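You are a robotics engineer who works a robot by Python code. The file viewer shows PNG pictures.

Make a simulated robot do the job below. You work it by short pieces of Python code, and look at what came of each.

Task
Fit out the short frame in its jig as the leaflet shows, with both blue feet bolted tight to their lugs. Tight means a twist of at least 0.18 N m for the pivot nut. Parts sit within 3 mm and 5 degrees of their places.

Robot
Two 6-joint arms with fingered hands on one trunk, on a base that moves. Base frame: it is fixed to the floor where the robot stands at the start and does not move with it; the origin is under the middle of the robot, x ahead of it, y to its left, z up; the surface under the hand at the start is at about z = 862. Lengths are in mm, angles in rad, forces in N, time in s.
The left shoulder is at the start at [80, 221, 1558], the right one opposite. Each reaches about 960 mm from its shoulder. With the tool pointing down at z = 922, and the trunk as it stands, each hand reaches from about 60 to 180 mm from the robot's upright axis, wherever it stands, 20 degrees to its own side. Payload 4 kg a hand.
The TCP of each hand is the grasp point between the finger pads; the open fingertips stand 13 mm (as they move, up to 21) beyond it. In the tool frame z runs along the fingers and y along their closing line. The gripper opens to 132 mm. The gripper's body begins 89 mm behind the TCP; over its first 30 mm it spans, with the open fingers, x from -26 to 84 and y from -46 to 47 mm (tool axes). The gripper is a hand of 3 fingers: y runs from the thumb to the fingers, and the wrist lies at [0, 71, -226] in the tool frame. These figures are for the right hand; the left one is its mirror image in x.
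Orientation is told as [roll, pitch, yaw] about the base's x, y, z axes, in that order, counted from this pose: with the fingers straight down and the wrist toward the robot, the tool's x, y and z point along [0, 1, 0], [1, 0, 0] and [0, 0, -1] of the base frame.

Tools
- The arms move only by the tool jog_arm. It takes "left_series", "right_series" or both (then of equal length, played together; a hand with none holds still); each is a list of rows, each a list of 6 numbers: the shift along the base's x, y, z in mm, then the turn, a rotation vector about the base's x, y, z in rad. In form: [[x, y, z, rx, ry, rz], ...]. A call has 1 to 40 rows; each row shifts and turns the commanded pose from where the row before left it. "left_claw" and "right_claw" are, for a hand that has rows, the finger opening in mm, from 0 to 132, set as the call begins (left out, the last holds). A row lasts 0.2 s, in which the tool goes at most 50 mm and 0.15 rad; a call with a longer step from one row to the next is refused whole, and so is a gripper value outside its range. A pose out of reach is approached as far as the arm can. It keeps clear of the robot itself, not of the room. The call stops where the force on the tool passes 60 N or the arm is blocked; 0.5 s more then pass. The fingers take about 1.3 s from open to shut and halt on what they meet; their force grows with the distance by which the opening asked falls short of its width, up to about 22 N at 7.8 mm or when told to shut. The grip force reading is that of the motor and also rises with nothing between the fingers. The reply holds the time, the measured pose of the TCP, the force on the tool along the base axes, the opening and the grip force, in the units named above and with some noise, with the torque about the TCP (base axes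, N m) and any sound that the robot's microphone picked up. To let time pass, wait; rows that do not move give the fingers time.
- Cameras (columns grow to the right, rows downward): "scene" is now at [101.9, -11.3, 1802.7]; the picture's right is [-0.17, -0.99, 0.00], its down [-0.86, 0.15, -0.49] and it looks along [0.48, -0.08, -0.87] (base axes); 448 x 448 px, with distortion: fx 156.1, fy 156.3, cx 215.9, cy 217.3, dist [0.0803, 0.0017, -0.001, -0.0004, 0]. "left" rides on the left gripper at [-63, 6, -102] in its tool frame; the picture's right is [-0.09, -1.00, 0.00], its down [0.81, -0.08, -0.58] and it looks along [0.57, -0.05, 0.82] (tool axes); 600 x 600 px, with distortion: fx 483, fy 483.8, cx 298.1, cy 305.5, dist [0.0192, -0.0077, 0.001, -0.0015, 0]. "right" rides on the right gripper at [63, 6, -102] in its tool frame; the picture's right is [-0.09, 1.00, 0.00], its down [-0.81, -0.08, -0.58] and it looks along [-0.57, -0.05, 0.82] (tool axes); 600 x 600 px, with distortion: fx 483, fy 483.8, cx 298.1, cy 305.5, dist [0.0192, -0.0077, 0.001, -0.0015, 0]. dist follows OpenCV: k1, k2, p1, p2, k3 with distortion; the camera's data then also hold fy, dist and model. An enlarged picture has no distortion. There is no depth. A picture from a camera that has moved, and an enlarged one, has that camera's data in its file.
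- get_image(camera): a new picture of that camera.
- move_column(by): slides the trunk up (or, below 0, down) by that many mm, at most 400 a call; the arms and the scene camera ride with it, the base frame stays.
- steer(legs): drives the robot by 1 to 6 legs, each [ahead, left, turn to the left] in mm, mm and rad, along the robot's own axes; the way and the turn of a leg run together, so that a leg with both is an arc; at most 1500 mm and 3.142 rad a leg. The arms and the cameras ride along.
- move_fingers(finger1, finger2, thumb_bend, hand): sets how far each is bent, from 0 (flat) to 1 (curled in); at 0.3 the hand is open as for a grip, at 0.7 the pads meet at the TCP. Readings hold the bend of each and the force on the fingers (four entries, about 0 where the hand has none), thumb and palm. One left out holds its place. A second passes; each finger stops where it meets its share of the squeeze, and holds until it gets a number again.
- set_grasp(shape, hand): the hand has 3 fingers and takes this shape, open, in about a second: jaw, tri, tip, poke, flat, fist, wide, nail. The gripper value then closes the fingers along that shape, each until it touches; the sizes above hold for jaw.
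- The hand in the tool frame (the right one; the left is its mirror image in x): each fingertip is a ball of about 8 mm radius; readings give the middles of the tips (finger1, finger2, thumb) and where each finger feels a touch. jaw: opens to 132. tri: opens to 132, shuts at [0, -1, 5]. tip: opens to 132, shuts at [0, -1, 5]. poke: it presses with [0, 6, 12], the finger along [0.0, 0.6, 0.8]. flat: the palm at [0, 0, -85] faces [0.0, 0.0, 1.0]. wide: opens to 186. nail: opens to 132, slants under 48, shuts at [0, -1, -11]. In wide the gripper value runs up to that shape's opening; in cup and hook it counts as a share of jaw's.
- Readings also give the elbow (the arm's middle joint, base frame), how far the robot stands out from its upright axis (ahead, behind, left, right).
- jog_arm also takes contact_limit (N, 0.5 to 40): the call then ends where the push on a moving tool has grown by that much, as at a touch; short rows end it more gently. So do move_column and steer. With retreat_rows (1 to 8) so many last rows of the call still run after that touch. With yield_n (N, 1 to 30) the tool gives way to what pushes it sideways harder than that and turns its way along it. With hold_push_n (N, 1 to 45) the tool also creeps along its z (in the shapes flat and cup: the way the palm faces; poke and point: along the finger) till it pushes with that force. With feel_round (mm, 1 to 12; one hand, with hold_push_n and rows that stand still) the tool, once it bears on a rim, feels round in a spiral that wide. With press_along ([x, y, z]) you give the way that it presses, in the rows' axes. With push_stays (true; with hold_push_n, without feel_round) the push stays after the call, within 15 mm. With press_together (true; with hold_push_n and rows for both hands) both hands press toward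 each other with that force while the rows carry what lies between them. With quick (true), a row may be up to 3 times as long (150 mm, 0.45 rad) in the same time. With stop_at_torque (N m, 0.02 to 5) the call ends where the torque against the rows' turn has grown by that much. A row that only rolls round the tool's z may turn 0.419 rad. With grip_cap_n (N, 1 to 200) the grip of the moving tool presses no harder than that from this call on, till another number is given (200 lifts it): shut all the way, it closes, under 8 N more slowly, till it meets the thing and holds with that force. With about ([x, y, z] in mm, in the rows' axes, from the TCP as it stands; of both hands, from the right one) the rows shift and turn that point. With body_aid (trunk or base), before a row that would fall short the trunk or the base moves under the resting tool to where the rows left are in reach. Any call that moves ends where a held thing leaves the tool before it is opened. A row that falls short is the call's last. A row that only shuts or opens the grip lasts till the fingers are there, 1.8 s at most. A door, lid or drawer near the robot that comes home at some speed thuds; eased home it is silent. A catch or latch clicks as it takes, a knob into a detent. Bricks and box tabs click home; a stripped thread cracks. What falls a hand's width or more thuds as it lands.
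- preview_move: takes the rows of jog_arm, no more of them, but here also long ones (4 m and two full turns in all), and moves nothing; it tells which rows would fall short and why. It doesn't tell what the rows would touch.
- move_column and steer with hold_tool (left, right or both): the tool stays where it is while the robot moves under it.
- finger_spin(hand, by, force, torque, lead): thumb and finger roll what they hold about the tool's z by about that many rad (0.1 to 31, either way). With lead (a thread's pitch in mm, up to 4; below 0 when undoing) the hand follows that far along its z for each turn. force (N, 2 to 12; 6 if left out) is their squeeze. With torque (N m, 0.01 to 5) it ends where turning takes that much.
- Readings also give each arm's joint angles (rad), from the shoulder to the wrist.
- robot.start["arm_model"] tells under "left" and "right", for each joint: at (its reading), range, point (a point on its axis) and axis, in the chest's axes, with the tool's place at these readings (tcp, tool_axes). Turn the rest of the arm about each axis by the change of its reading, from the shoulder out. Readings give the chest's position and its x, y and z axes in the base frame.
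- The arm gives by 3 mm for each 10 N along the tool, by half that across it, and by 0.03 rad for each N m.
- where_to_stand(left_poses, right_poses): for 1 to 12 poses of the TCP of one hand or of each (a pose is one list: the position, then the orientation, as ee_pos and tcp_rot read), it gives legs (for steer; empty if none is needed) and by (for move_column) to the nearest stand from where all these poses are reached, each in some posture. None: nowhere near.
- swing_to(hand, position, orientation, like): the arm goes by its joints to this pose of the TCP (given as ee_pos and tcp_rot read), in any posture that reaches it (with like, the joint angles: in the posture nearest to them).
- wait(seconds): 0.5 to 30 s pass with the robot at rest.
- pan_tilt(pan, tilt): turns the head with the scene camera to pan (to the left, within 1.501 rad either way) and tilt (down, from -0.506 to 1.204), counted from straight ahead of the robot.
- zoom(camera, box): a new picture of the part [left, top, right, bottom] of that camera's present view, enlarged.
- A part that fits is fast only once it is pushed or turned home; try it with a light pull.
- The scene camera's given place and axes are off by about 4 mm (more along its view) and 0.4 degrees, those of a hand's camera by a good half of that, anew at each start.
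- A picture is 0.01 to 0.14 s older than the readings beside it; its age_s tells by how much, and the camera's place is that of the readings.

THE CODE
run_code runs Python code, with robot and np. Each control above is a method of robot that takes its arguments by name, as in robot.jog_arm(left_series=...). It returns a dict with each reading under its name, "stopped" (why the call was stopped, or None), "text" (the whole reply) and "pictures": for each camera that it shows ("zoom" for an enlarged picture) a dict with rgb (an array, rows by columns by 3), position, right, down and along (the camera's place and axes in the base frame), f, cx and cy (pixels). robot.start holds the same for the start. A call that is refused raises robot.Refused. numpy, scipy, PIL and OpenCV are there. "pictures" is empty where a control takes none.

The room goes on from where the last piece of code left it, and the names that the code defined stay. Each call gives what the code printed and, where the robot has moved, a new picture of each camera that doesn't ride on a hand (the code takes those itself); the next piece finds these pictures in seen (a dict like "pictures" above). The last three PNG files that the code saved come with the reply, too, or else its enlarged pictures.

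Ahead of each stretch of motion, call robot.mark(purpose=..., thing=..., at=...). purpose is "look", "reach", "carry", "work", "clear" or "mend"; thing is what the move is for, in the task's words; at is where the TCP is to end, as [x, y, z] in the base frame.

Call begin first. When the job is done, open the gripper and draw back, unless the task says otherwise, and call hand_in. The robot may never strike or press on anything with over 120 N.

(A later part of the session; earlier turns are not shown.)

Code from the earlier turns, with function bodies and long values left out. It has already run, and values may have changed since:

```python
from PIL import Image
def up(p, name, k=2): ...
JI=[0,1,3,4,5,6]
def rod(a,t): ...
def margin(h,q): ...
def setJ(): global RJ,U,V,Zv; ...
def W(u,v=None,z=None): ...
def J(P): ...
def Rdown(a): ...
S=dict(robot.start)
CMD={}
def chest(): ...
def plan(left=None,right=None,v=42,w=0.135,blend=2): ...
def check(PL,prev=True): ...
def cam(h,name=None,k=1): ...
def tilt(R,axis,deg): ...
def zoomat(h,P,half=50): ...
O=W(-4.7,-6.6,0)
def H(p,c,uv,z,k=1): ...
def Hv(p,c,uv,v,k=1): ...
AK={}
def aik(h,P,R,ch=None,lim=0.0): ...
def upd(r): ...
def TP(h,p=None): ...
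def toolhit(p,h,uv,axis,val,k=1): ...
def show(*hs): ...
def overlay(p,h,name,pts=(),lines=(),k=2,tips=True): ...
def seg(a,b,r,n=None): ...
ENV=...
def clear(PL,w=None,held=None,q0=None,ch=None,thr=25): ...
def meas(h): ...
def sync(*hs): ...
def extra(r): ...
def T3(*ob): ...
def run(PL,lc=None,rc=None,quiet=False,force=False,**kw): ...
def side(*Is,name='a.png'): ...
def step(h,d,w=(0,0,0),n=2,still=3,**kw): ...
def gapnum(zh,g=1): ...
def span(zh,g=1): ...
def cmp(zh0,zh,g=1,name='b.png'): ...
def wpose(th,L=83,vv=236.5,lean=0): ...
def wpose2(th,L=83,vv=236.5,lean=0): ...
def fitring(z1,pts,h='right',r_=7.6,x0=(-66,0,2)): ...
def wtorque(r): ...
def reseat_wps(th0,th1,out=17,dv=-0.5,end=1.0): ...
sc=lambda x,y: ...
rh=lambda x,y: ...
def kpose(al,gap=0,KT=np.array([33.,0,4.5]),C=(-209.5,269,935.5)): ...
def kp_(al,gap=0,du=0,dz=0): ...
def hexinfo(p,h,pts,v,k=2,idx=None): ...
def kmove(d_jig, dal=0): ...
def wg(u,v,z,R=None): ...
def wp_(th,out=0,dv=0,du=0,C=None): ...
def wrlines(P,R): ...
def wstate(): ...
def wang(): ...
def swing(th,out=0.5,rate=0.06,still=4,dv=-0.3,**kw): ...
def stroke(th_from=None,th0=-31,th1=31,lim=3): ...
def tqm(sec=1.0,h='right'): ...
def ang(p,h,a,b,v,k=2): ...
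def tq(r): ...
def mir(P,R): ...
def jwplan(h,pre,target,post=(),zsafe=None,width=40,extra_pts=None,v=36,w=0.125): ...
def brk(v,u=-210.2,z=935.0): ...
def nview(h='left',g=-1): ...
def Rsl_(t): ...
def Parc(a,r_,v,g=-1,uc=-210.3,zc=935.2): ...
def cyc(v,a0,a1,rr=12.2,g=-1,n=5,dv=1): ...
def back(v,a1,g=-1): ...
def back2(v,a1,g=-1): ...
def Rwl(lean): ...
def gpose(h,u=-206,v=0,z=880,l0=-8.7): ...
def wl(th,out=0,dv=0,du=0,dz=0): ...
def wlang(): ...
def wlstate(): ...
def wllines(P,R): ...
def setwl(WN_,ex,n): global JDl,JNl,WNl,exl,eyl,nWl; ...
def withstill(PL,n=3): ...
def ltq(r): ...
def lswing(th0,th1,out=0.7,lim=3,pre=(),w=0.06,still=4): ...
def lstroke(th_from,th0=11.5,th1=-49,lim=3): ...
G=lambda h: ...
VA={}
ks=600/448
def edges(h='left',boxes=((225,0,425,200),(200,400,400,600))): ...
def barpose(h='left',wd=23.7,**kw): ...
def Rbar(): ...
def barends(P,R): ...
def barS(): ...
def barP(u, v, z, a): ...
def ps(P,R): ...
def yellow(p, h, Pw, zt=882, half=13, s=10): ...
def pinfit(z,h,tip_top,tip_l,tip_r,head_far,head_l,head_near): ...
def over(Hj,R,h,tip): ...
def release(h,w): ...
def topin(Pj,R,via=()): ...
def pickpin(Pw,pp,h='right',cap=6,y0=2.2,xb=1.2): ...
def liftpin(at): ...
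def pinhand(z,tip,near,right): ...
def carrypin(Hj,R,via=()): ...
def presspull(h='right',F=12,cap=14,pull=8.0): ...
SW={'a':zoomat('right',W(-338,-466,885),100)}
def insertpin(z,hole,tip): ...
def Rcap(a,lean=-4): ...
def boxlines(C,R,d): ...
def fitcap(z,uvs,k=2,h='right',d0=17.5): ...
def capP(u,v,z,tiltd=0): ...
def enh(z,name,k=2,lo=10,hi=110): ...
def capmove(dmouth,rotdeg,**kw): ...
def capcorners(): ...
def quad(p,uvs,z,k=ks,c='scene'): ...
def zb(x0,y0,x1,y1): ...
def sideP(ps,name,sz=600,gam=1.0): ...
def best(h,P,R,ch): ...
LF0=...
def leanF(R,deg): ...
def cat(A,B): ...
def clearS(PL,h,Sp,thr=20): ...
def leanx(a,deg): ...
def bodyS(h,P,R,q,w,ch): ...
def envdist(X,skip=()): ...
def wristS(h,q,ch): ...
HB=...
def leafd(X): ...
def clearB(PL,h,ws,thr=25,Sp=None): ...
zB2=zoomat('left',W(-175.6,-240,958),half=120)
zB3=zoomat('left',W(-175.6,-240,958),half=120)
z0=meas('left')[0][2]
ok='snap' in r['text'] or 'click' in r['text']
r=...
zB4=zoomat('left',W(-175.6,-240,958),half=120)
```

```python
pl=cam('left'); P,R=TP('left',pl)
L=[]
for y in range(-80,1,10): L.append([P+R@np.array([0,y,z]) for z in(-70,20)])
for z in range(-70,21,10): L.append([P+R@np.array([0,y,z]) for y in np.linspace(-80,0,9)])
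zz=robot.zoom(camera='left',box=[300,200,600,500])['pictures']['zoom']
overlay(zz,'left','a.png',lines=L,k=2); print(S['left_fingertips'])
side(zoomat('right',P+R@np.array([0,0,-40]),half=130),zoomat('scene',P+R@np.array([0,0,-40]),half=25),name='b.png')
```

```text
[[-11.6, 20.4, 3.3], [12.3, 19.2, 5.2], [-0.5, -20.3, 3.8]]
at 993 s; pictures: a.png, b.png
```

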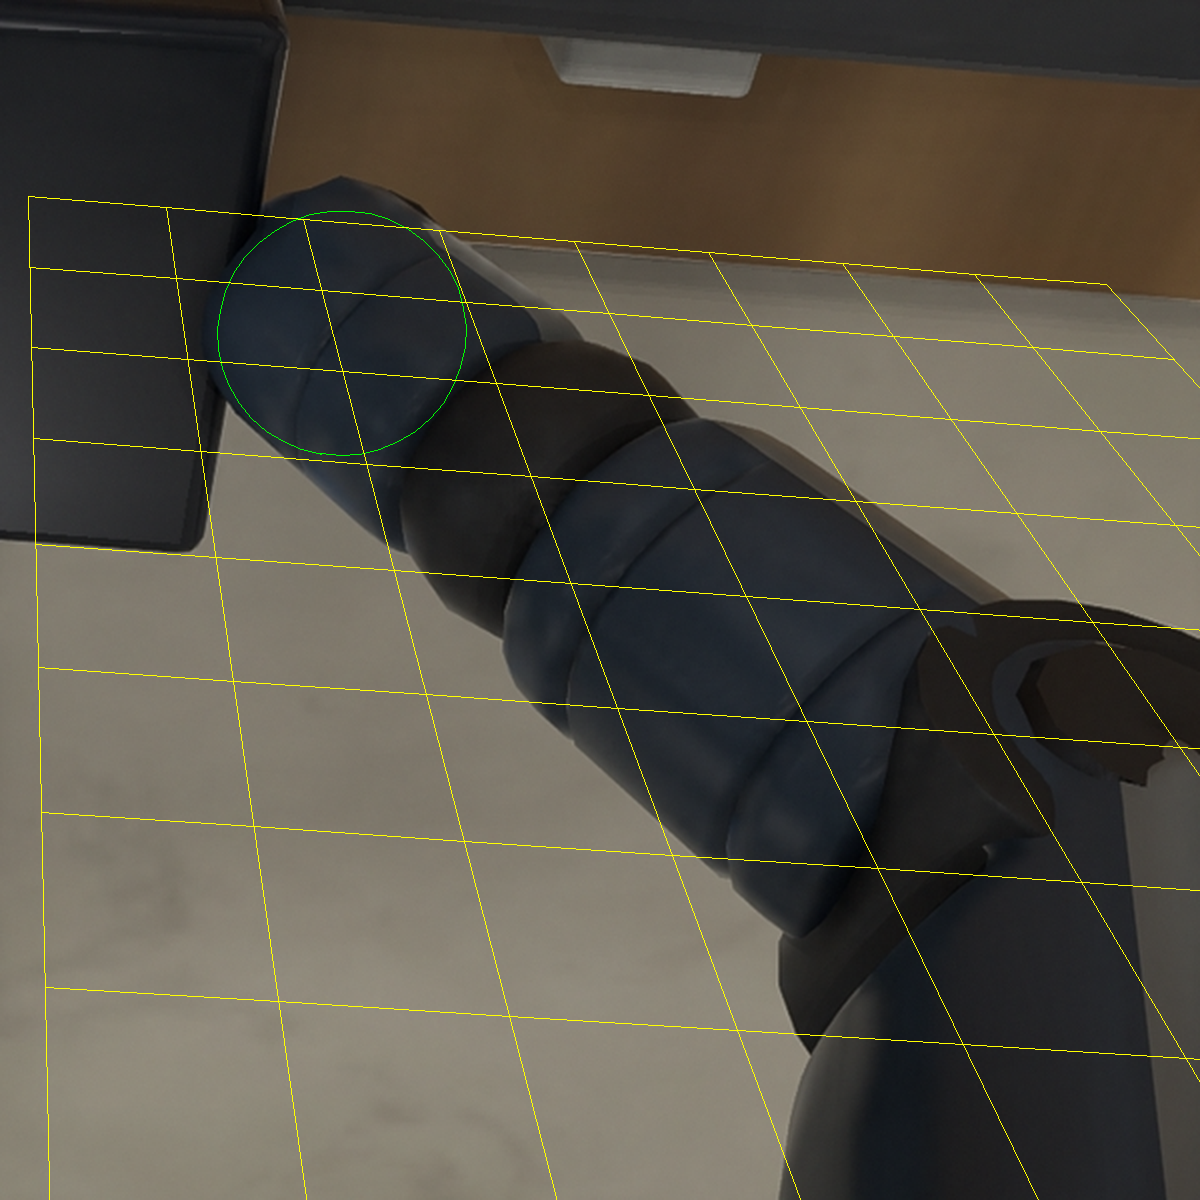

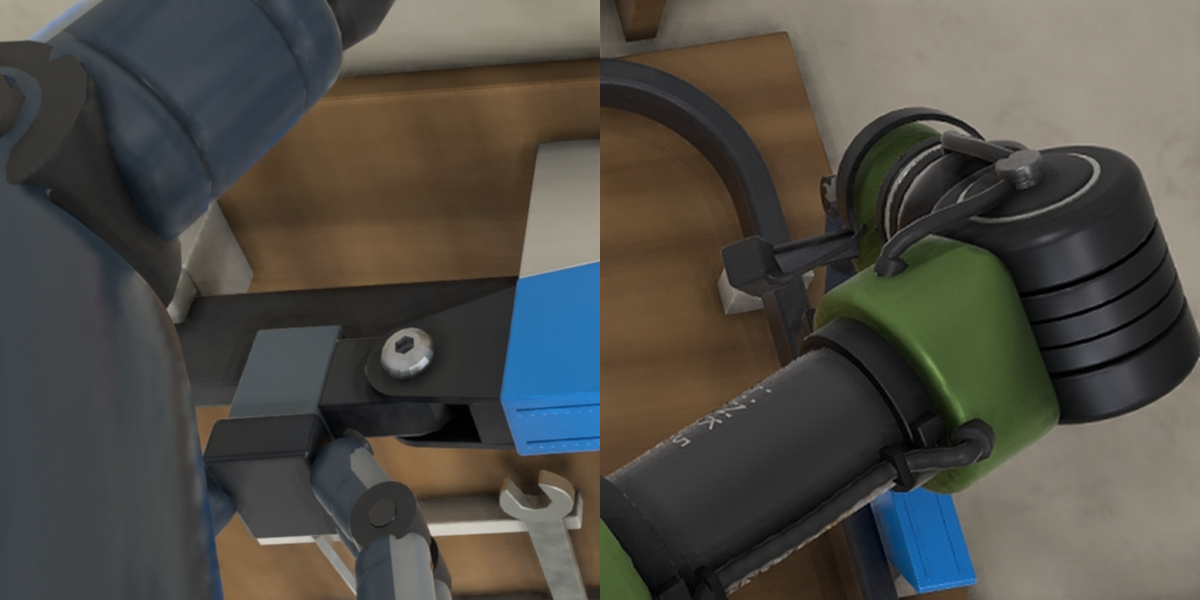

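```python
zz2=robot.zoom(camera='left',box=[0,150,300,450])['pictures']['zoom']; up(zz2,'a.png',2)
print('thumb k2',[toolhit(zz,'left',(1075,690),0,x,2) for x in(-9,-11)],'k1',toolhit(zz,'left',(550,490),0,0,2))
print('finger k1',[toolhit(pl,'left',(144,218),0,x) for x in(-20,-21.5)],'k2',[toolhit(pl,'left',(25,293),0,x) for x in(-21,-23)])
for ln in (0,6,10,14):
    print('lean',ln)
    for h,k,P,a in (('left','gripPick',W(-400,498.5,869),10.9),('left','gripUp',W(-400,498.5,930),10.9),('left','bow',W(-1.2,-0.8,920),0),('left','bowUp',W(-1.2,-0.8,975),0),('right','swPick',W(-338,-466,888),0),('right','swUp',W(-338,-466,930),0),('right','slot',W(-1.2,84,935),0),('right','slotUp',W(-1.2,84,965),0)):
        L=[q for q in aik(h,P,leanx(a,-ln)) if q[5]<0]; print('   ',k,[(q[JI].round(2).tolist(),round(float(margin(h,q)),2)) for q in L])
```

```text
thumb k2 [array([ -9.  , -47.48, -36.51]), array([-11.  , -45.55, -38.85])] k1 [ -0.   -30.86 -11.22]
finger k1 [array([-20.  ,  36.78,  -9.67]), array([-21.5 ,  35.85, -12.72])] k2 [array([-21.  ,  46.57, -41.02]), array([-23.  ,  44.86, -43.79])]
lean 0
    gripPick [([1.12, -0.26, 1.67, -0.56, -1.83, -0.96], 0.18)]
    gripUp [([1.12, -0.29, 1.87, -0.6, -1.98, -1.06], 0.03)]
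    bow [([-0.48, 0.73, 0.46, 0.31, -1.82, 0.46], 0.18)]
    bowUp []
    swPick [([1.02, -0.09, 1.57, -0.6, -1.84, -1.08], 0.17)]
    swUp [([1.02, -0.1, 1.7, -0.63, -1.94, -1.15], 0.07)]
    slot [([-0.46, 0.64, 0.68, 0.31, -1.95, 0.48], 0.06)]
    slotUp []
lean 6
    gripPick [([1.19, -0.3, 1.72, -0.5, -1.74, -1.01], 0.26)]
    gripUp [([1.19, -0.33, 1.92, -0.52, -1.9, -1.1], 0.11)]
    bow [([-0.5, 0.58, 0.76, 0.28, -1.86, 0.51], 0.14)]
    bowUp []
    swPick [([1.08, -0.12, 1.62, -0.53, -1.78, -1.12], 0.23)]
    swUp [([1.08, -0.14, 1.76, -0.54, -1.88, -1.18], 0.13)]
    slot [([-0.48, 0.53, 0.88, 0.28, -1.94, 0.51], 0.06)]
    slotUp []
lean 10
    gripPick [([1.25, -0.33, 1.75, -0.45, -1.68, -1.05], 0.32)]
    gripUp [([1.25, -0.36, 1.95, -0.47, -1.84, -1.13], 0.17)]
    bow [([-0.52, 0.51, 0.88, 0.26, -1.85, 0.53], 0.16)]
    bowUp []
    swPick [([1.13, -0.14, 1.65, -0.47, -1.73, -1.15], 0.28)]
    swUp [([1.13, -0.16, 1.78, -0.49, -1.84, -1.21], 0.17)]
    slot [([-0.49, 0.47, 0.99, 0.26, -1.92, 0.53], 0.08)]
    slotUp []
lean 14
    gripPick [([1.31, -0.35, 1.77, -0.41, -1.63, -1.1], 0.38)]
    gripUp [([1.31, -0.38, 1.97, -0.42, -1.78, -1.17], 0.22)]
    bow [([-0.53, 0.46, 0.98, 0.23, -1.83, 0.54], 0.18)]
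    bowUp [([-0.53, 0.43, 1.18, 0.25, -2.0, 0.59], 0.01)]
    swPick [([1.17, -0.16, 1.67, -0.42, -1.69, -1.18], 0.32)]
    swUp [([1.17, -0.18, 1.8, -0.43, -1.8, -1.23], 0.21)]
    slot [([-0.51, 0.42, 1.08, 0.23, -1.89, 0.54], 0.11)]
    slotUp [([-0.51, 0.41, 1.18, 0.24, -1.99, 0.56], 0.02)]
at 993 s; pictures: a.png
```

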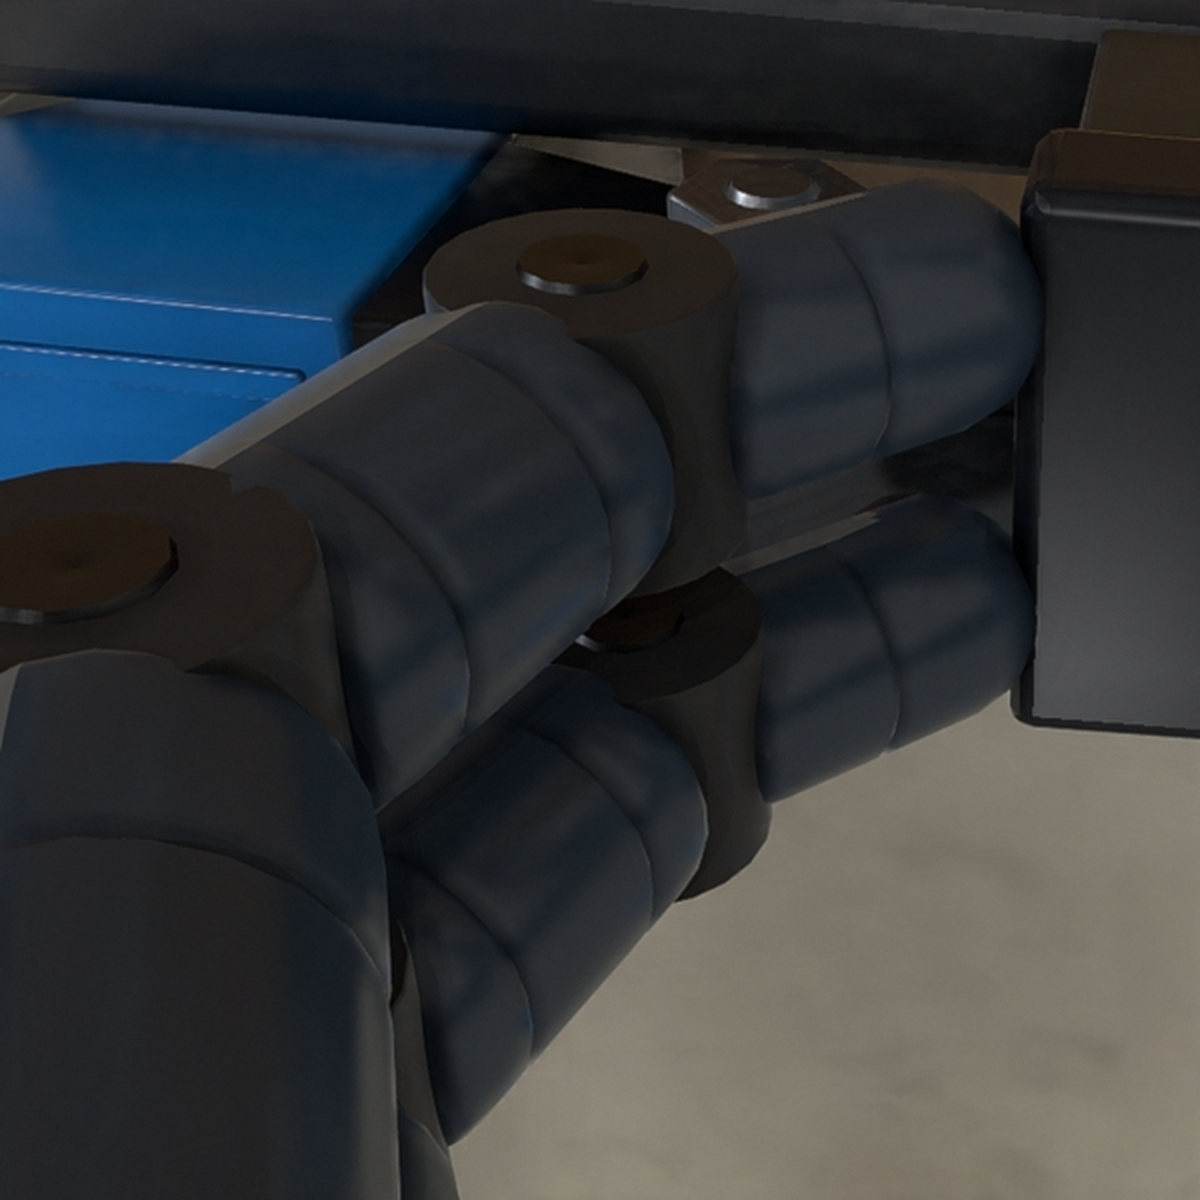

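```python
SW['c']=zoomat('right',W(-338,-466,882),half=60); enh(SW['c'],'a.png',k=2,lo=5,hi=200)
SW['h']=zoomat('scene',W(-338,-440,882),half=19); side(SW['h'],VA['tray'],name='b.png')
up(SW['a'],'c.png',2)
print(J(SW['a']['position']),J(SW['c']['position']),J(VA['tray']['position']))
```

```text
[-330.72 -500.87 1002.2 ] [-311.46 -525.28 1111.7 ] [-545.15 -204.73 1813.7 ]
at 993 s; pictures: a.png, b.png, c.png
```

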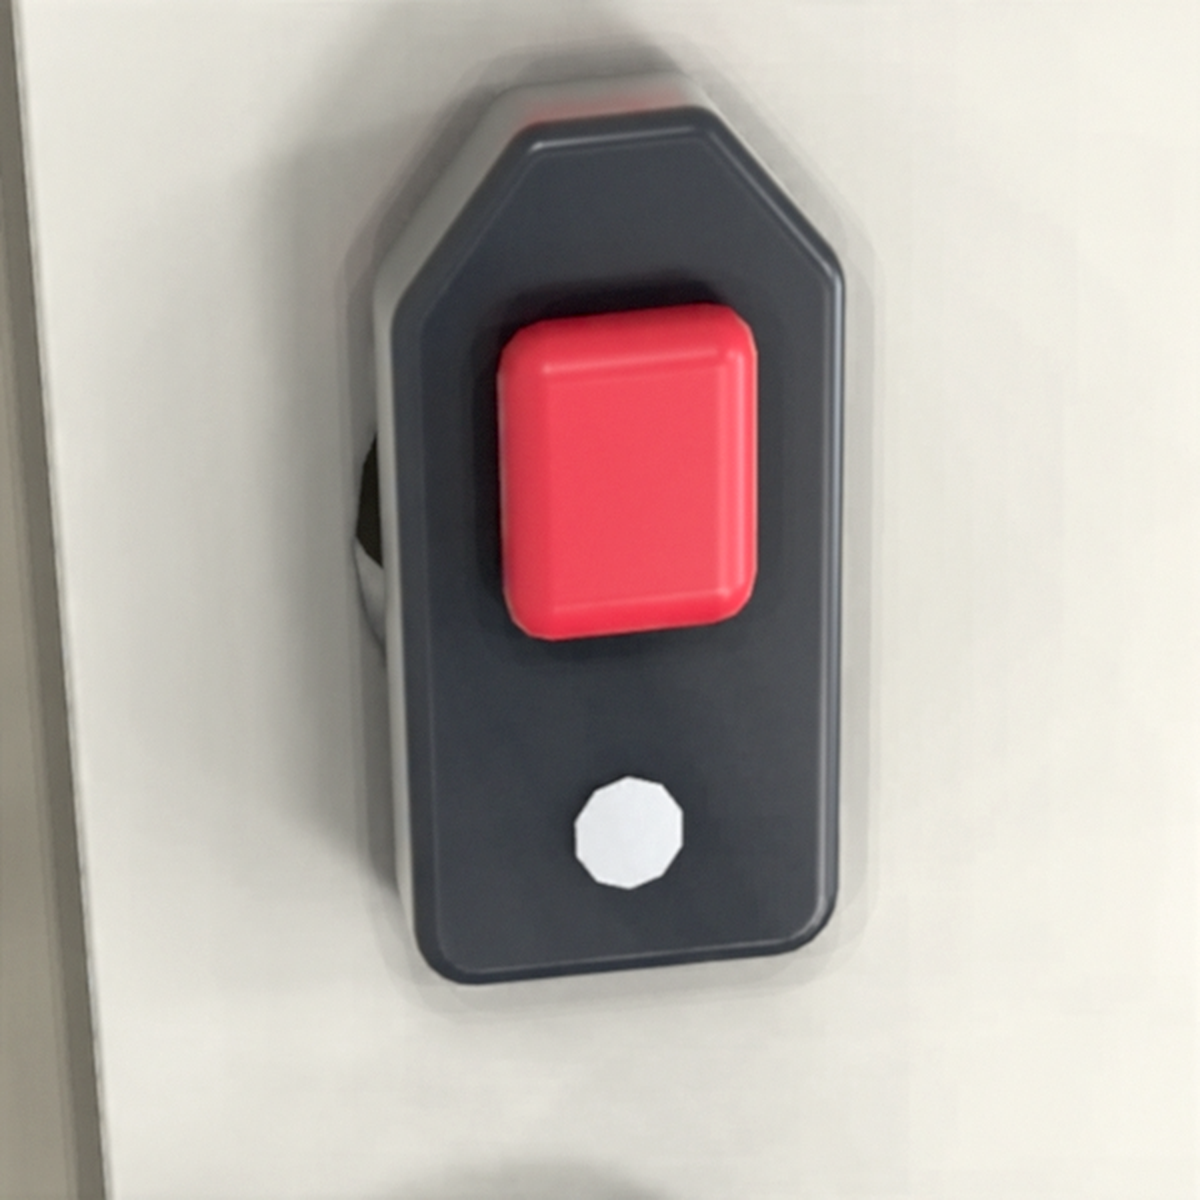

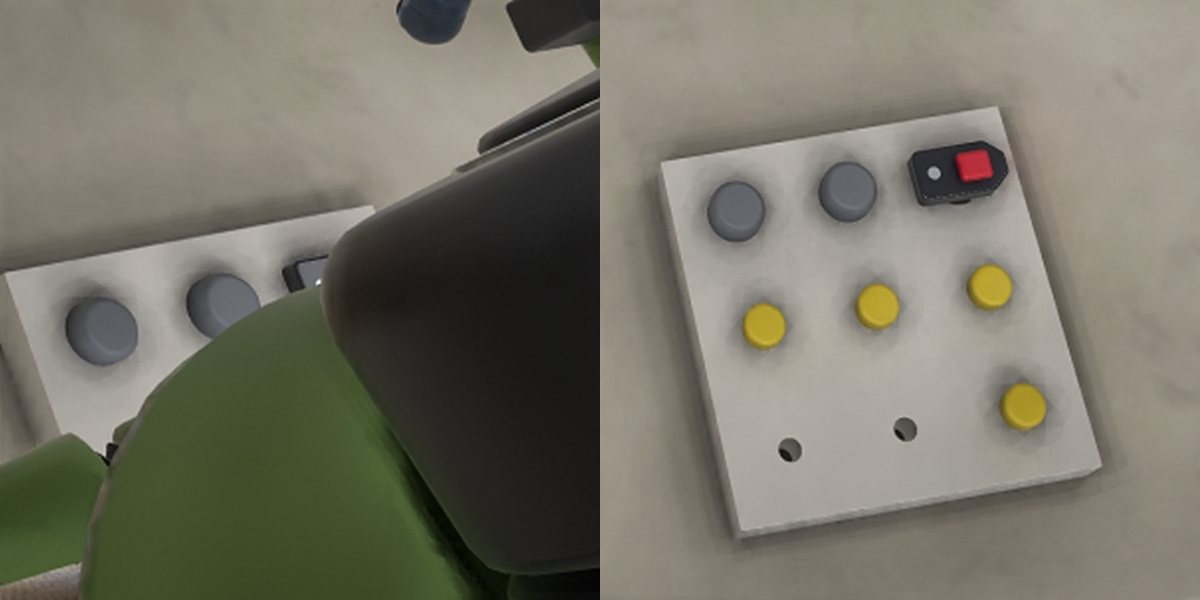

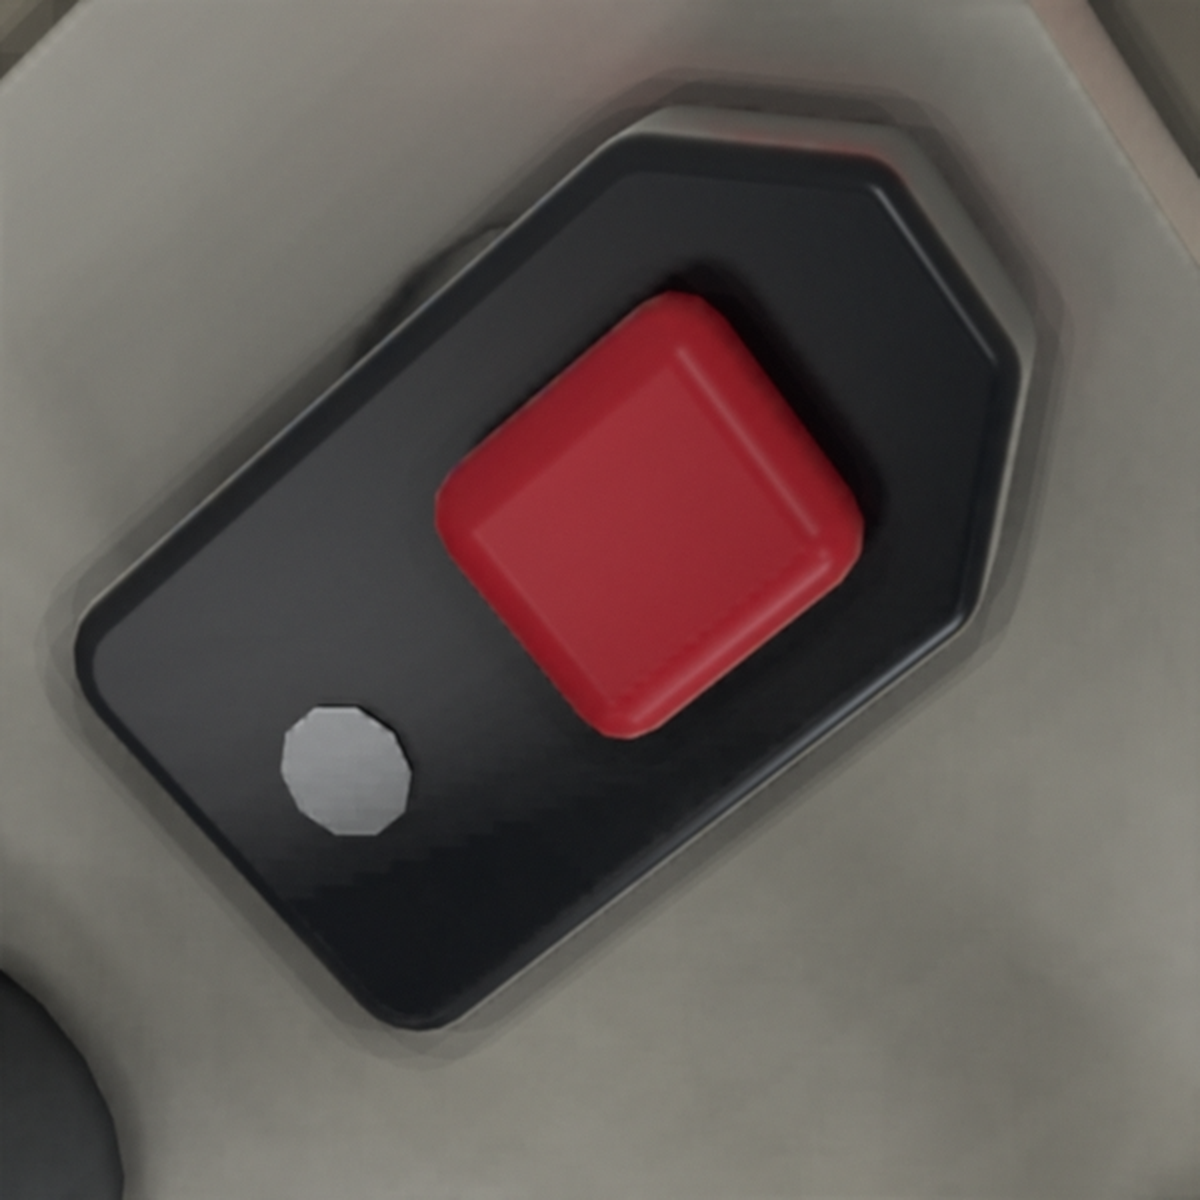

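```python
c=SW['c']; a=SW['a']
print('white dot',T3((c,'right',(629,832),2),(a,'right',(346,770),2)), T3((c,'right',(629,832),2),(VA['tray'],'scene',(334.5,173),ks)))
bot=[H(c,'right',p_,874,2) for p_ in((374,285),(497,97),(680,73),(398,900))]; print('bottom',np.round(bot,1).tolist())
for zt in (880,882,884):
    top=np.array([H(c,'right',p_,zt,2) for p_ in((391,312),(520,125),(712,104),(846,265),(838,948),(419,989))]); print(zt,top[:,:2].round(1).tolist(),'w %.1f'%np.linalg.norm(top[4]-top[5]))
print('tray edge',H(c,'right',(22,0),874,2),H(c,'right',(105,1190),874,2),'hole edge',H(c,'right',(356,525),874,2))
print('bumpers',[H(VA['tray'],'scene',p_,886,ks) for p_ in((136,211),(248,192))],[H(SW['h'],'scene',p_,886,ks) for p_ in((101,331),)])
```

```text
white dot (array([-336.99, -459.46,  899.47]), [0.36, 0.36]) (array([-337.77, -455.24,  886.08]), [0.64, 0.64])
bottom [[-328.6, -477.5, 874.0], [-334.3, -484.6, 874.0], [-342.4, -484.8, 874.0], [-328.6, -449.7, 874.0]]
880 [[-328.8, -477.5], [-334.7, -484.4], [-343.0, -484.4], [-348.8, -477.4], [-348.9, -447.3], [-329.0, -447.3]] w 19.9
882 [[-328.7, -477.9], [-334.5, -484.8], [-342.7, -484.8], [-348.5, -477.8], [-348.5, -448.0], [-328.8, -448.0]] w 19.7
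884 [[-328.5, -478.3], [-334.3, -485.1], [-342.4, -485.1], [-348.2, -478.2], [-348.2, -448.6], [-328.7, -448.6]] w 19.6
tray edge [-313.71 -490.54  874.  ] [-313.38 -436.71  874.  ] hole edge [-327.32 -467.23  874.  ]
bumpers [array([-338.94, -374.15,  886.  ]), array([-338.89, -419.33,  886.  ])] [array([-338.42, -372.46,  886.  ])]
at 993 s; pictures: none, as the robot has not moved
```

```python
def cropk(p,box,k=4,ksz=600):
    I=Image.fromarray(p['rgb'].astype('uint8')).resize((ksz*k,ksz*k),Image.BICUBIC); return I.crop(tuple(int(b*k) for b in box))
A=cropk(LF0['br'],(110,250,410,430)); B=cropk(HB['bowR'],(240,130,540,330))
A.save('a.png'); B.save('b.png')
HT=zoomat('scene',W(190,212,1200),half=19); side(LF0['tl'],HT,name='c.png')
```

```text
at 993 s; pictures: a.png, b.png, c.png
```

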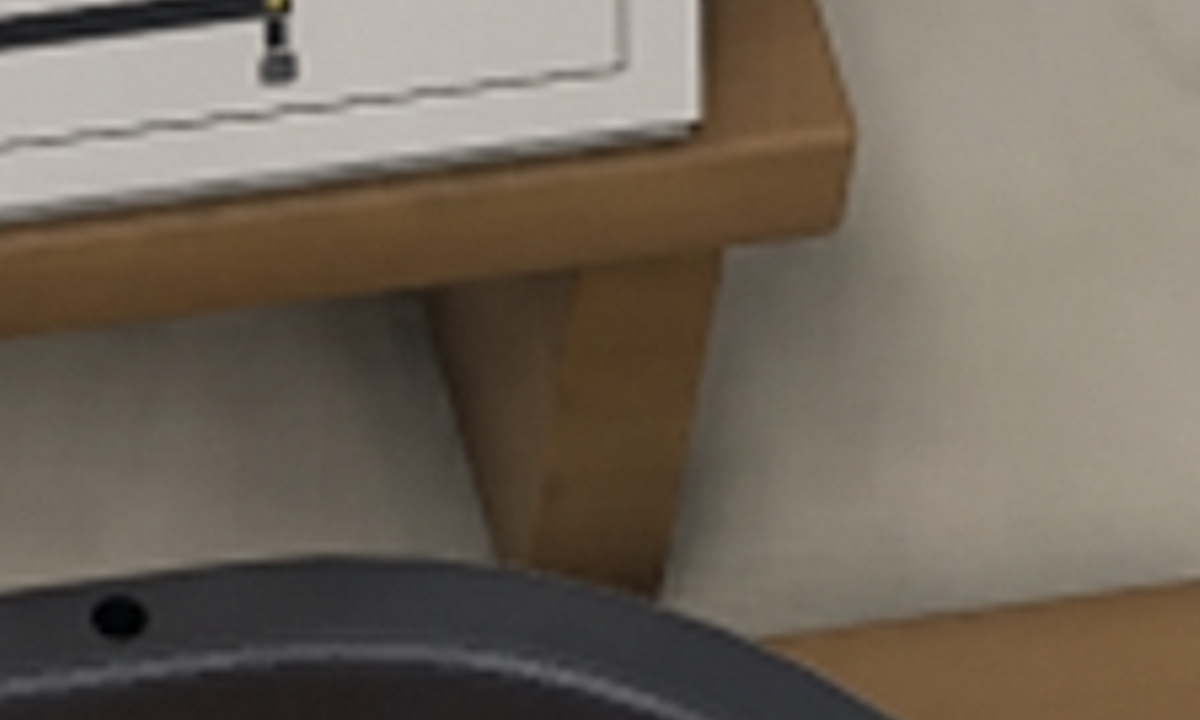

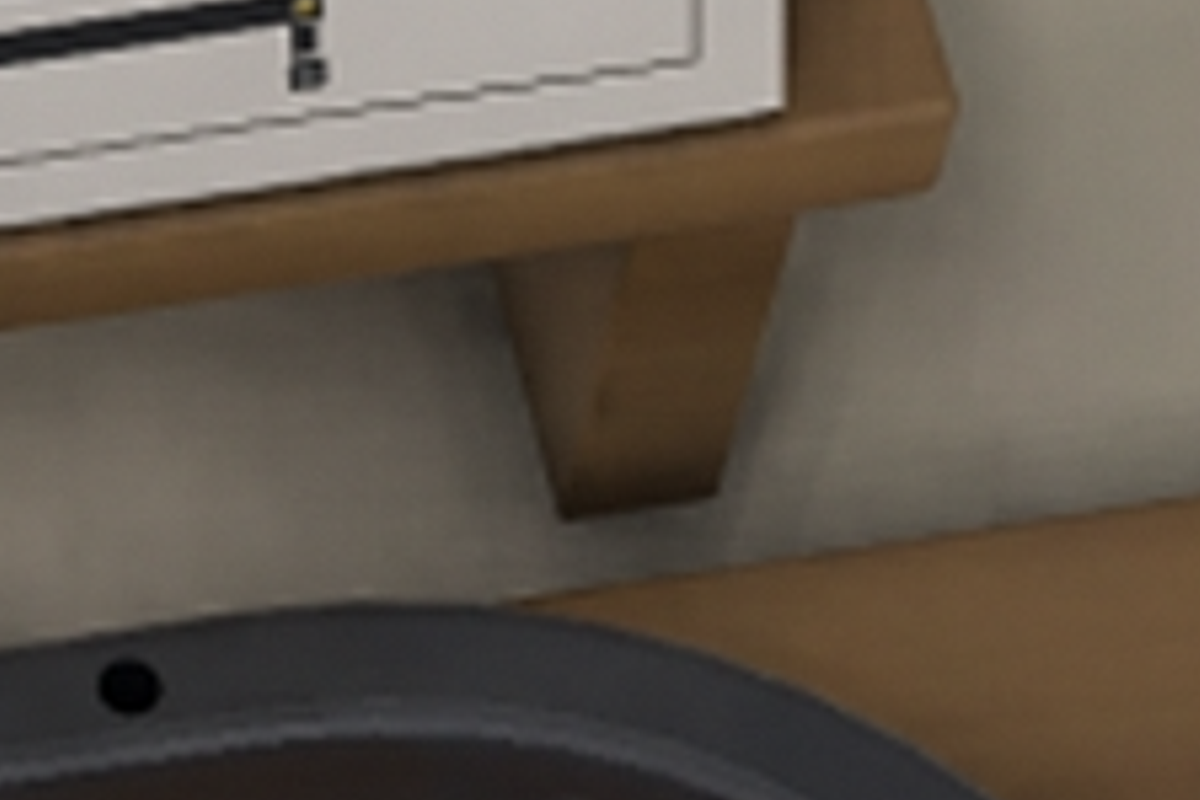

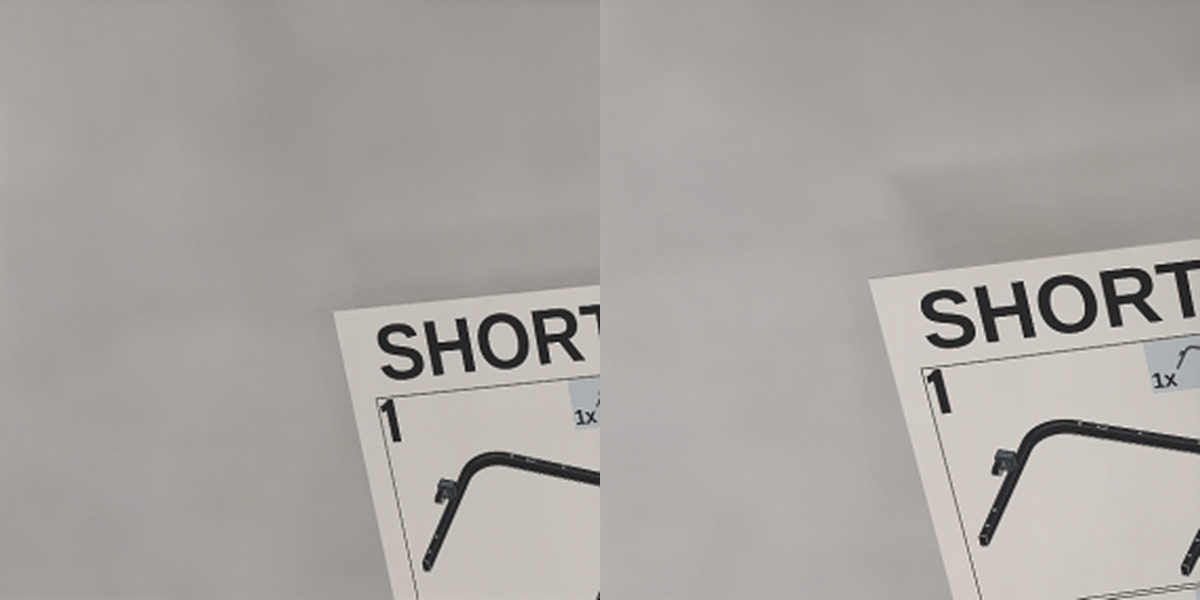

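```python
fa=lambda x,y:(110+(x+.5)/4-.5,250+(y+.5)/4-.5); fb=lambda x,y:(240+(x+.5)/4-.5,130+(y+.5)/4-.5)
def t2(a,b): return T3((LF0['br'],'scene',fa(*a),ks),(HB['bowR'],'scene',fb(*b),ks))
h0=t2((119,617),(129,686)); print('hole',h0); off=np.array([-1.0,-135.7,920.6])-h0[0]
for n,a,b in (('leaf corner',(702,118),(784,106)),('frame corner',(622,67),(695,61)),('shelf top',(854,124),(955,100)),('shelf bot',(838,231),(932,186))):
    X,e=t2(a,b); print(n,X+off,e)
print('leg foot',H(HB['bowR'],'scene',fb(717,494),850,ks))
X,e=T3((LF0['tl'],'scene',(333,311),ks),(HT,'scene',(269,279),ks)); print('TL',X,X+off,e)
```

```text
hole (array([  -1.14, -135.55,  921.51]), [0.07, 0.07])
leaf corner [  41.19 -210.63  943.26] [0.07, 0.07]
frame corner [  43.84 -201.02  950.47] [0.07, 0.07]
shelf top [  41.5  -229.24  938.61] [0.01, 0.01]
shelf bot [  42.22 -230.21  919.53] [0.06, 0.06]
leg foot [  45.56 -218.17  850.  ]
TL [ 195.12  209.95 1200.17] [ 195.26  209.8  1199.26] [0.36, 0.36]
at 993 s; pictures: none, as the robot has not moved
```

```python
ENV['shelf']=[(41.5,240),(-231,231),(918,939)]
def leafd(X):
    Pj=(X[:,:3]-O)@RJ; a=np.array([41.2,0,943.3]); d=np.array([np.sin(np.radians(31)),0,np.cos(np.radians(31))]); n=np.array([-d[2],0,d[0]])
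    s=(Pj-a)@d; t=(Pj-a)@n; v=np.abs(Pj[:,1])
    dd=np.sqrt(np.maximum(np.maximum(-s,s-302),0)**2+np.maximum(t,0)**2+np.maximum(v-212,0)**2)-X[:,3]
    return dd.min()
def hspheres(h,w=60):
    s=1 if h=='right' else -1; y=w/2+8; L=[]; f=max(0,(75-y)/55.)
    for x in (12,-12):
        k1=[x,y+16*f,-11-5*(1-f)]; k2=[x,y*0.55+34.3,-42.5]
        L+=seg([x,y,5],k1,8.7)+seg(k1,k2,9.5)+seg(k2,[x,30,-92],10.5)
    k1=[0,-y-11*f,-11-3*(1-f)]; k2=[0,-(y*0.55+36),-37.5]
    L+=seg([0,-y,4],k1,9.3)+seg(k1,k2,10)+seg(k2,[0,-30,-92],10.5)
    L+=seg([0,-18,-115],[0,18,-115],30)+seg([0,10,-130],[0,71,-226],42)+seg([s*20,6,-125],[s*66,6,-108],10)+[np.array([s*68,6,-108,21.])]+seg([-20,71,-226],[20,71,-226],50)
    return np.array(L)
ENV['boxL']=[(-190,-161),(221,263),(920,960)]; ENV['boxR']=[(-190,-161),(-264,-222),(920,960)]
RG=leanx(10.9,-15); print(RG[:,2]@RJ)
robot.mark(purpose='clear',thing='right black cap',at=[float(x) for x in W(-178,-240,1000)])
release('left',36)
Pc,Rc=CMD['left']
PL=plan(left=[(Pc+np.array([0,0,30.]),Rc),(W(-190,-150,1005),Rdown(200)),(W(-240,120,1005),Rdown(270)),(W(-330,380,985),leanx(335,-12)),(W(-398,490,935),RG),(W(-400,498.5,903),RG)],v=46,w=0.14,blend=2)
check(PL); clearB(PL,'left',36,thr=35); clear(PL)
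```

```text
[ 0.25  0.05 -0.97]
left 28 rows; end q [ 1.33 -0.37  1.89 -0.4  -1.7  -1.15] min margin 0.00@8 max err 0.356 dq 0.25
left hand would fall short: row 9, 10, 11, 12, 13, 14, 15, 16, 17, 18, 19, 20, 21, 22, 23, 24, 25 (row 9: joint 5 at its end (1 is at the shoulder); short by 18.0 mm and 0.087 rad; another posture of the arm reaches the last pose; with body_aid the robot looks for a place from which the rows are in reach)
left fingertips at the last pose, as now bent (base frame): [[431.0, 298.0, 906.0], [423.0, 321.0, 907.0], [380.0, 292.0, 894.0]]
left near: {'table': (32, 28), 'legR': (29, 0), 'boxR': (1, 0), 'lugR': (4, 0), 'footR': (24, 0), 'footL': (29, 17), 'earR': (3, 0)}
left near: {'boxR': (1, 0), 'lugR': (4, 0), 'footR': (24, 0), 'earR': (3, 0)}
arm-arm min 49 at row 0 of 28
at 994 s; pictures: scene
```

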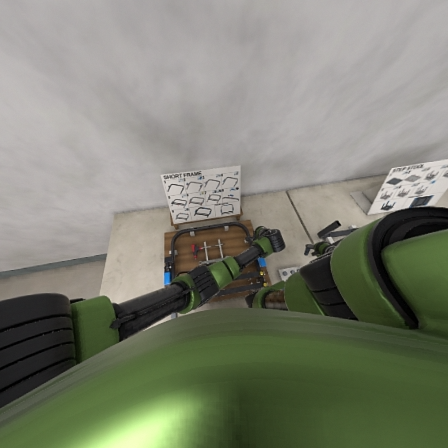

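```python
Pc,Rc=CMD['left']
PL=jwplan('left',[(Pc+np.array([0,0,32.]),Rc)],(W(-398,494,940),RG,[1.33,-0.39,2.0,-0.42,-1.8,-1.2]),post=[(W(-400,498.5,903),RG)],zsafe=1000,width=36,v=46,w=0.14)
check(PL); clearB(PL,'left',36,thr=40); clear(PL)
print([J(P).round(0).tolist() for P in PL['left'][1][::2]])
```

```text
left 31 rows ok
left 31 rows; end q [ 1.33 -0.37  1.89 -0.4  -1.7  -1.15] min margin 0.22@28 max err 0.000 dq 0.10
every row is in reach
left fingertips at the last pose, as now bent (base frame): [[431.0, 298.0, 907.0], [423.0, 321.0, 907.0], [380.0, 292.0, 894.0]]
left near: {'table': (32, 31), 'legR': (29, 0), 'boxR': (1, 0), 'lugR': (4, 0), 'footR': (24, 0), 'earR': (3, 0), 'leaflet': (-7, 12)}
left near: {'boxR': (1, 0), 'lugR': (4, 0), 'footR': (24, 0), 'earR': (3, 0), 'leaflet': (-7, 12)}
arm-arm min 49 at row 0 of 31
[[-176.0, -244.0, 965.0], [-156.0, -230.0, 997.0], [-87.0, -175.0, 1002.0], [-28.0, -107.0, 1006.0], [20.0, -32.0, 1012.0], [53.0, 50.0, 1016.0], [68.0, 138.0, 1018.0], [66.0, 227.0, 1018.0], [49.0, 313.0, 1019.0], [14.0, 395.0, 1020.0], [-36.0, 468.0, 1022.0], [-103.0, 525.0, 1017.0], [-186.0, 553.0, 998.0], [-272.0, 555.0, 977.0], [-351.0, 528.0, 956.0], [-399.0, 497.0, 918.0]]
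at 994 s; pictures: scene
```

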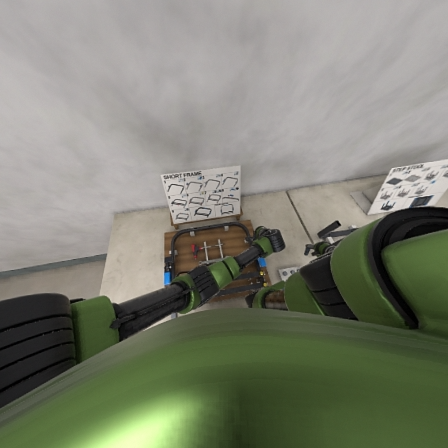

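```python
Pc,Rc=CMD['left']
sh=J(np.array(chest()[:3])+rod(Zv,chest()[3])@AK['left']['sh']); print(sh)
def away(Pj,a,deg,sh=sh):
    d=np.array([Pj[0]-sh[0],Pj[1]-sh[1],0.]); d/=np.linalg.norm(d); ax=RJ@np.cross([0,0,-1.],d)
    return (W(*Pj),tilt(Rdown(a),ax,deg))
wps=[(Pc+np.array([0,0,30.]),Rc),away((-165,-170,1000),195,4),away((-140,30,1000),235,12),away((-150,250,1000),280,18),away((-250,430,975),330,19),(W(-385,495,935),RG),(W(-400,498.5,903),RG)]
print([ (R[:,2]@RJ).round(2).tolist() for P,R in wps])
PL=plan(left=wps,v=46,w=0.14,blend=2)
check(PL); clearB(PL,'left',36,thr=40); clear(PL)
```

```text
[-448.92  268.84 1559.1 ]
[[-0.03, 0.0, -1.0], [0.04, -0.06, -1.0], [0.16, -0.13, -0.98], [0.31, -0.02, -0.95], [0.25, 0.2, -0.95], [0.25, 0.05, -0.97], [0.25, 0.05, -0.97]]
left 28 rows; end q [ 1.33 -0.37  1.89 -0.4  -1.7  -1.15] min margin 0.19@16 max err 0.000 dq 0.17
left hand would fall short: row 21, 22, 23, 24, 25, 26, 27, 28 (row 21: the arm would meet the robot's body; short by 20.0 mm and 0.087 rad; another posture of the arm reaches the last pose; with body_aid the robot looks for a place from which the rows are in reach)
left fingertips at the last pose, as now bent (base frame): [[431.0, 298.0, 906.0], [423.0, 321.0, 906.0], [380.0, 292.0, 894.0]]
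left near: {'table': (32, 28), 'legR': (29, 0), 'boxL': (19, 16), 'boxR': (1, 0), 'lugL': (34, 16), 'lugR': (4, 0), 'footR': (24, 0), 'earR': (3, 0), 'earL': (38, 17)}
left near: {'boxL': (19, 16), 'boxR': (1, 0), 'lugR': (4, 0), 'footR': (24, 0), 'earR': (3, 0)}
arm-arm min 49 at row 0 of 28
at 994 s; pictures: scene
```

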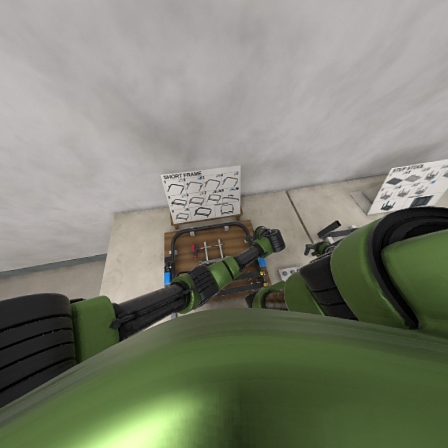

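```python
wps=[(Pc+np.array([0,0,30.]),Rc),away((-160,-170,1000),195,4),away((-115,30,1003),232,12),away((-100,260,1005),275,18),away((-170,450,985),315,18),away((-290,520,955),352,14),(W(-385,503,930),RG),(W(-400,498.5,903),RG)]
PL=plan(left=wps,v=46,w=0.14,blend=2)
check(PL); clearB(PL,'left',36,thr=40)
print(robot.preview_move(left_series=PL['left'][0]+[[0,0,-36,0,0,0]])['text'][:200])
```

```text
left 29 rows; end q [ 1.33 -0.37  1.89 -0.4  -1.7  -1.15] min margin 0.17@23 max err 0.000 dq 0.16
every row is in reach
left fingertips at the last pose, as now bent (base frame): [[431.0, 298.0, 906.0], [423.0, 321.0, 906.0], [380.0, 292.0, 894.0]]
left near: {'table': (32, 29), 'legR': (29, 0), 'boxR': (1, 0), 'lugR': (4, 0), 'footR': (24, 0), 'earR': (3, 0)}
every row is in reach
left fingertips at the last pose, as now bent (base frame): [[431.0, 298.0, 870.0], [423.0, 321.0, 870.0], [380.0, 292.0, 858.0]]
at 994 s; pictures: scene
```

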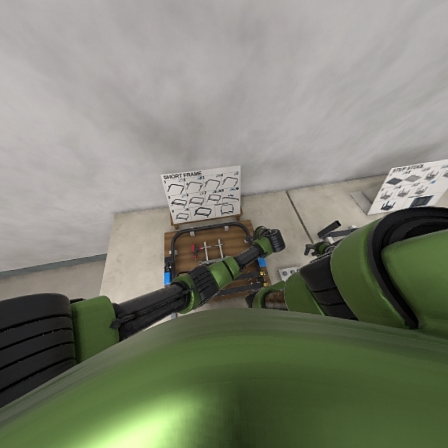

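```python
robot.mark(purpose='reach',thing='blue grip',at=[float(x) for x in W(-400,498.5,869)])
r=run(PL)
pl=cam('left'); zP=zoomat('left',W(-400,498.5,862),half=200); overlay(zP,'left','a.png',k=2)
zc=zoomat('scene',W(-175,-243,955),half=19); side(zc,pl,name='b.png')
```

```text
left J [-401.45  500.7   904.36] err [-1.45  2.2   1.36] rot err [ 0.3   0.42 -0.12] F [-0.06  0.21 -0.2 ] T [ 0.03 -0.02  0.01] w 36.5 g 0.1 [0.1, 0.1, 0.1, 0.0, 0.1, 0.0] q [ 1.33 -0.38  1.9  -0.41 -1.69 -1.16]
 t 1000.6 stopped: None
at 1001 s; pictures: scene, a.png, b.png
```

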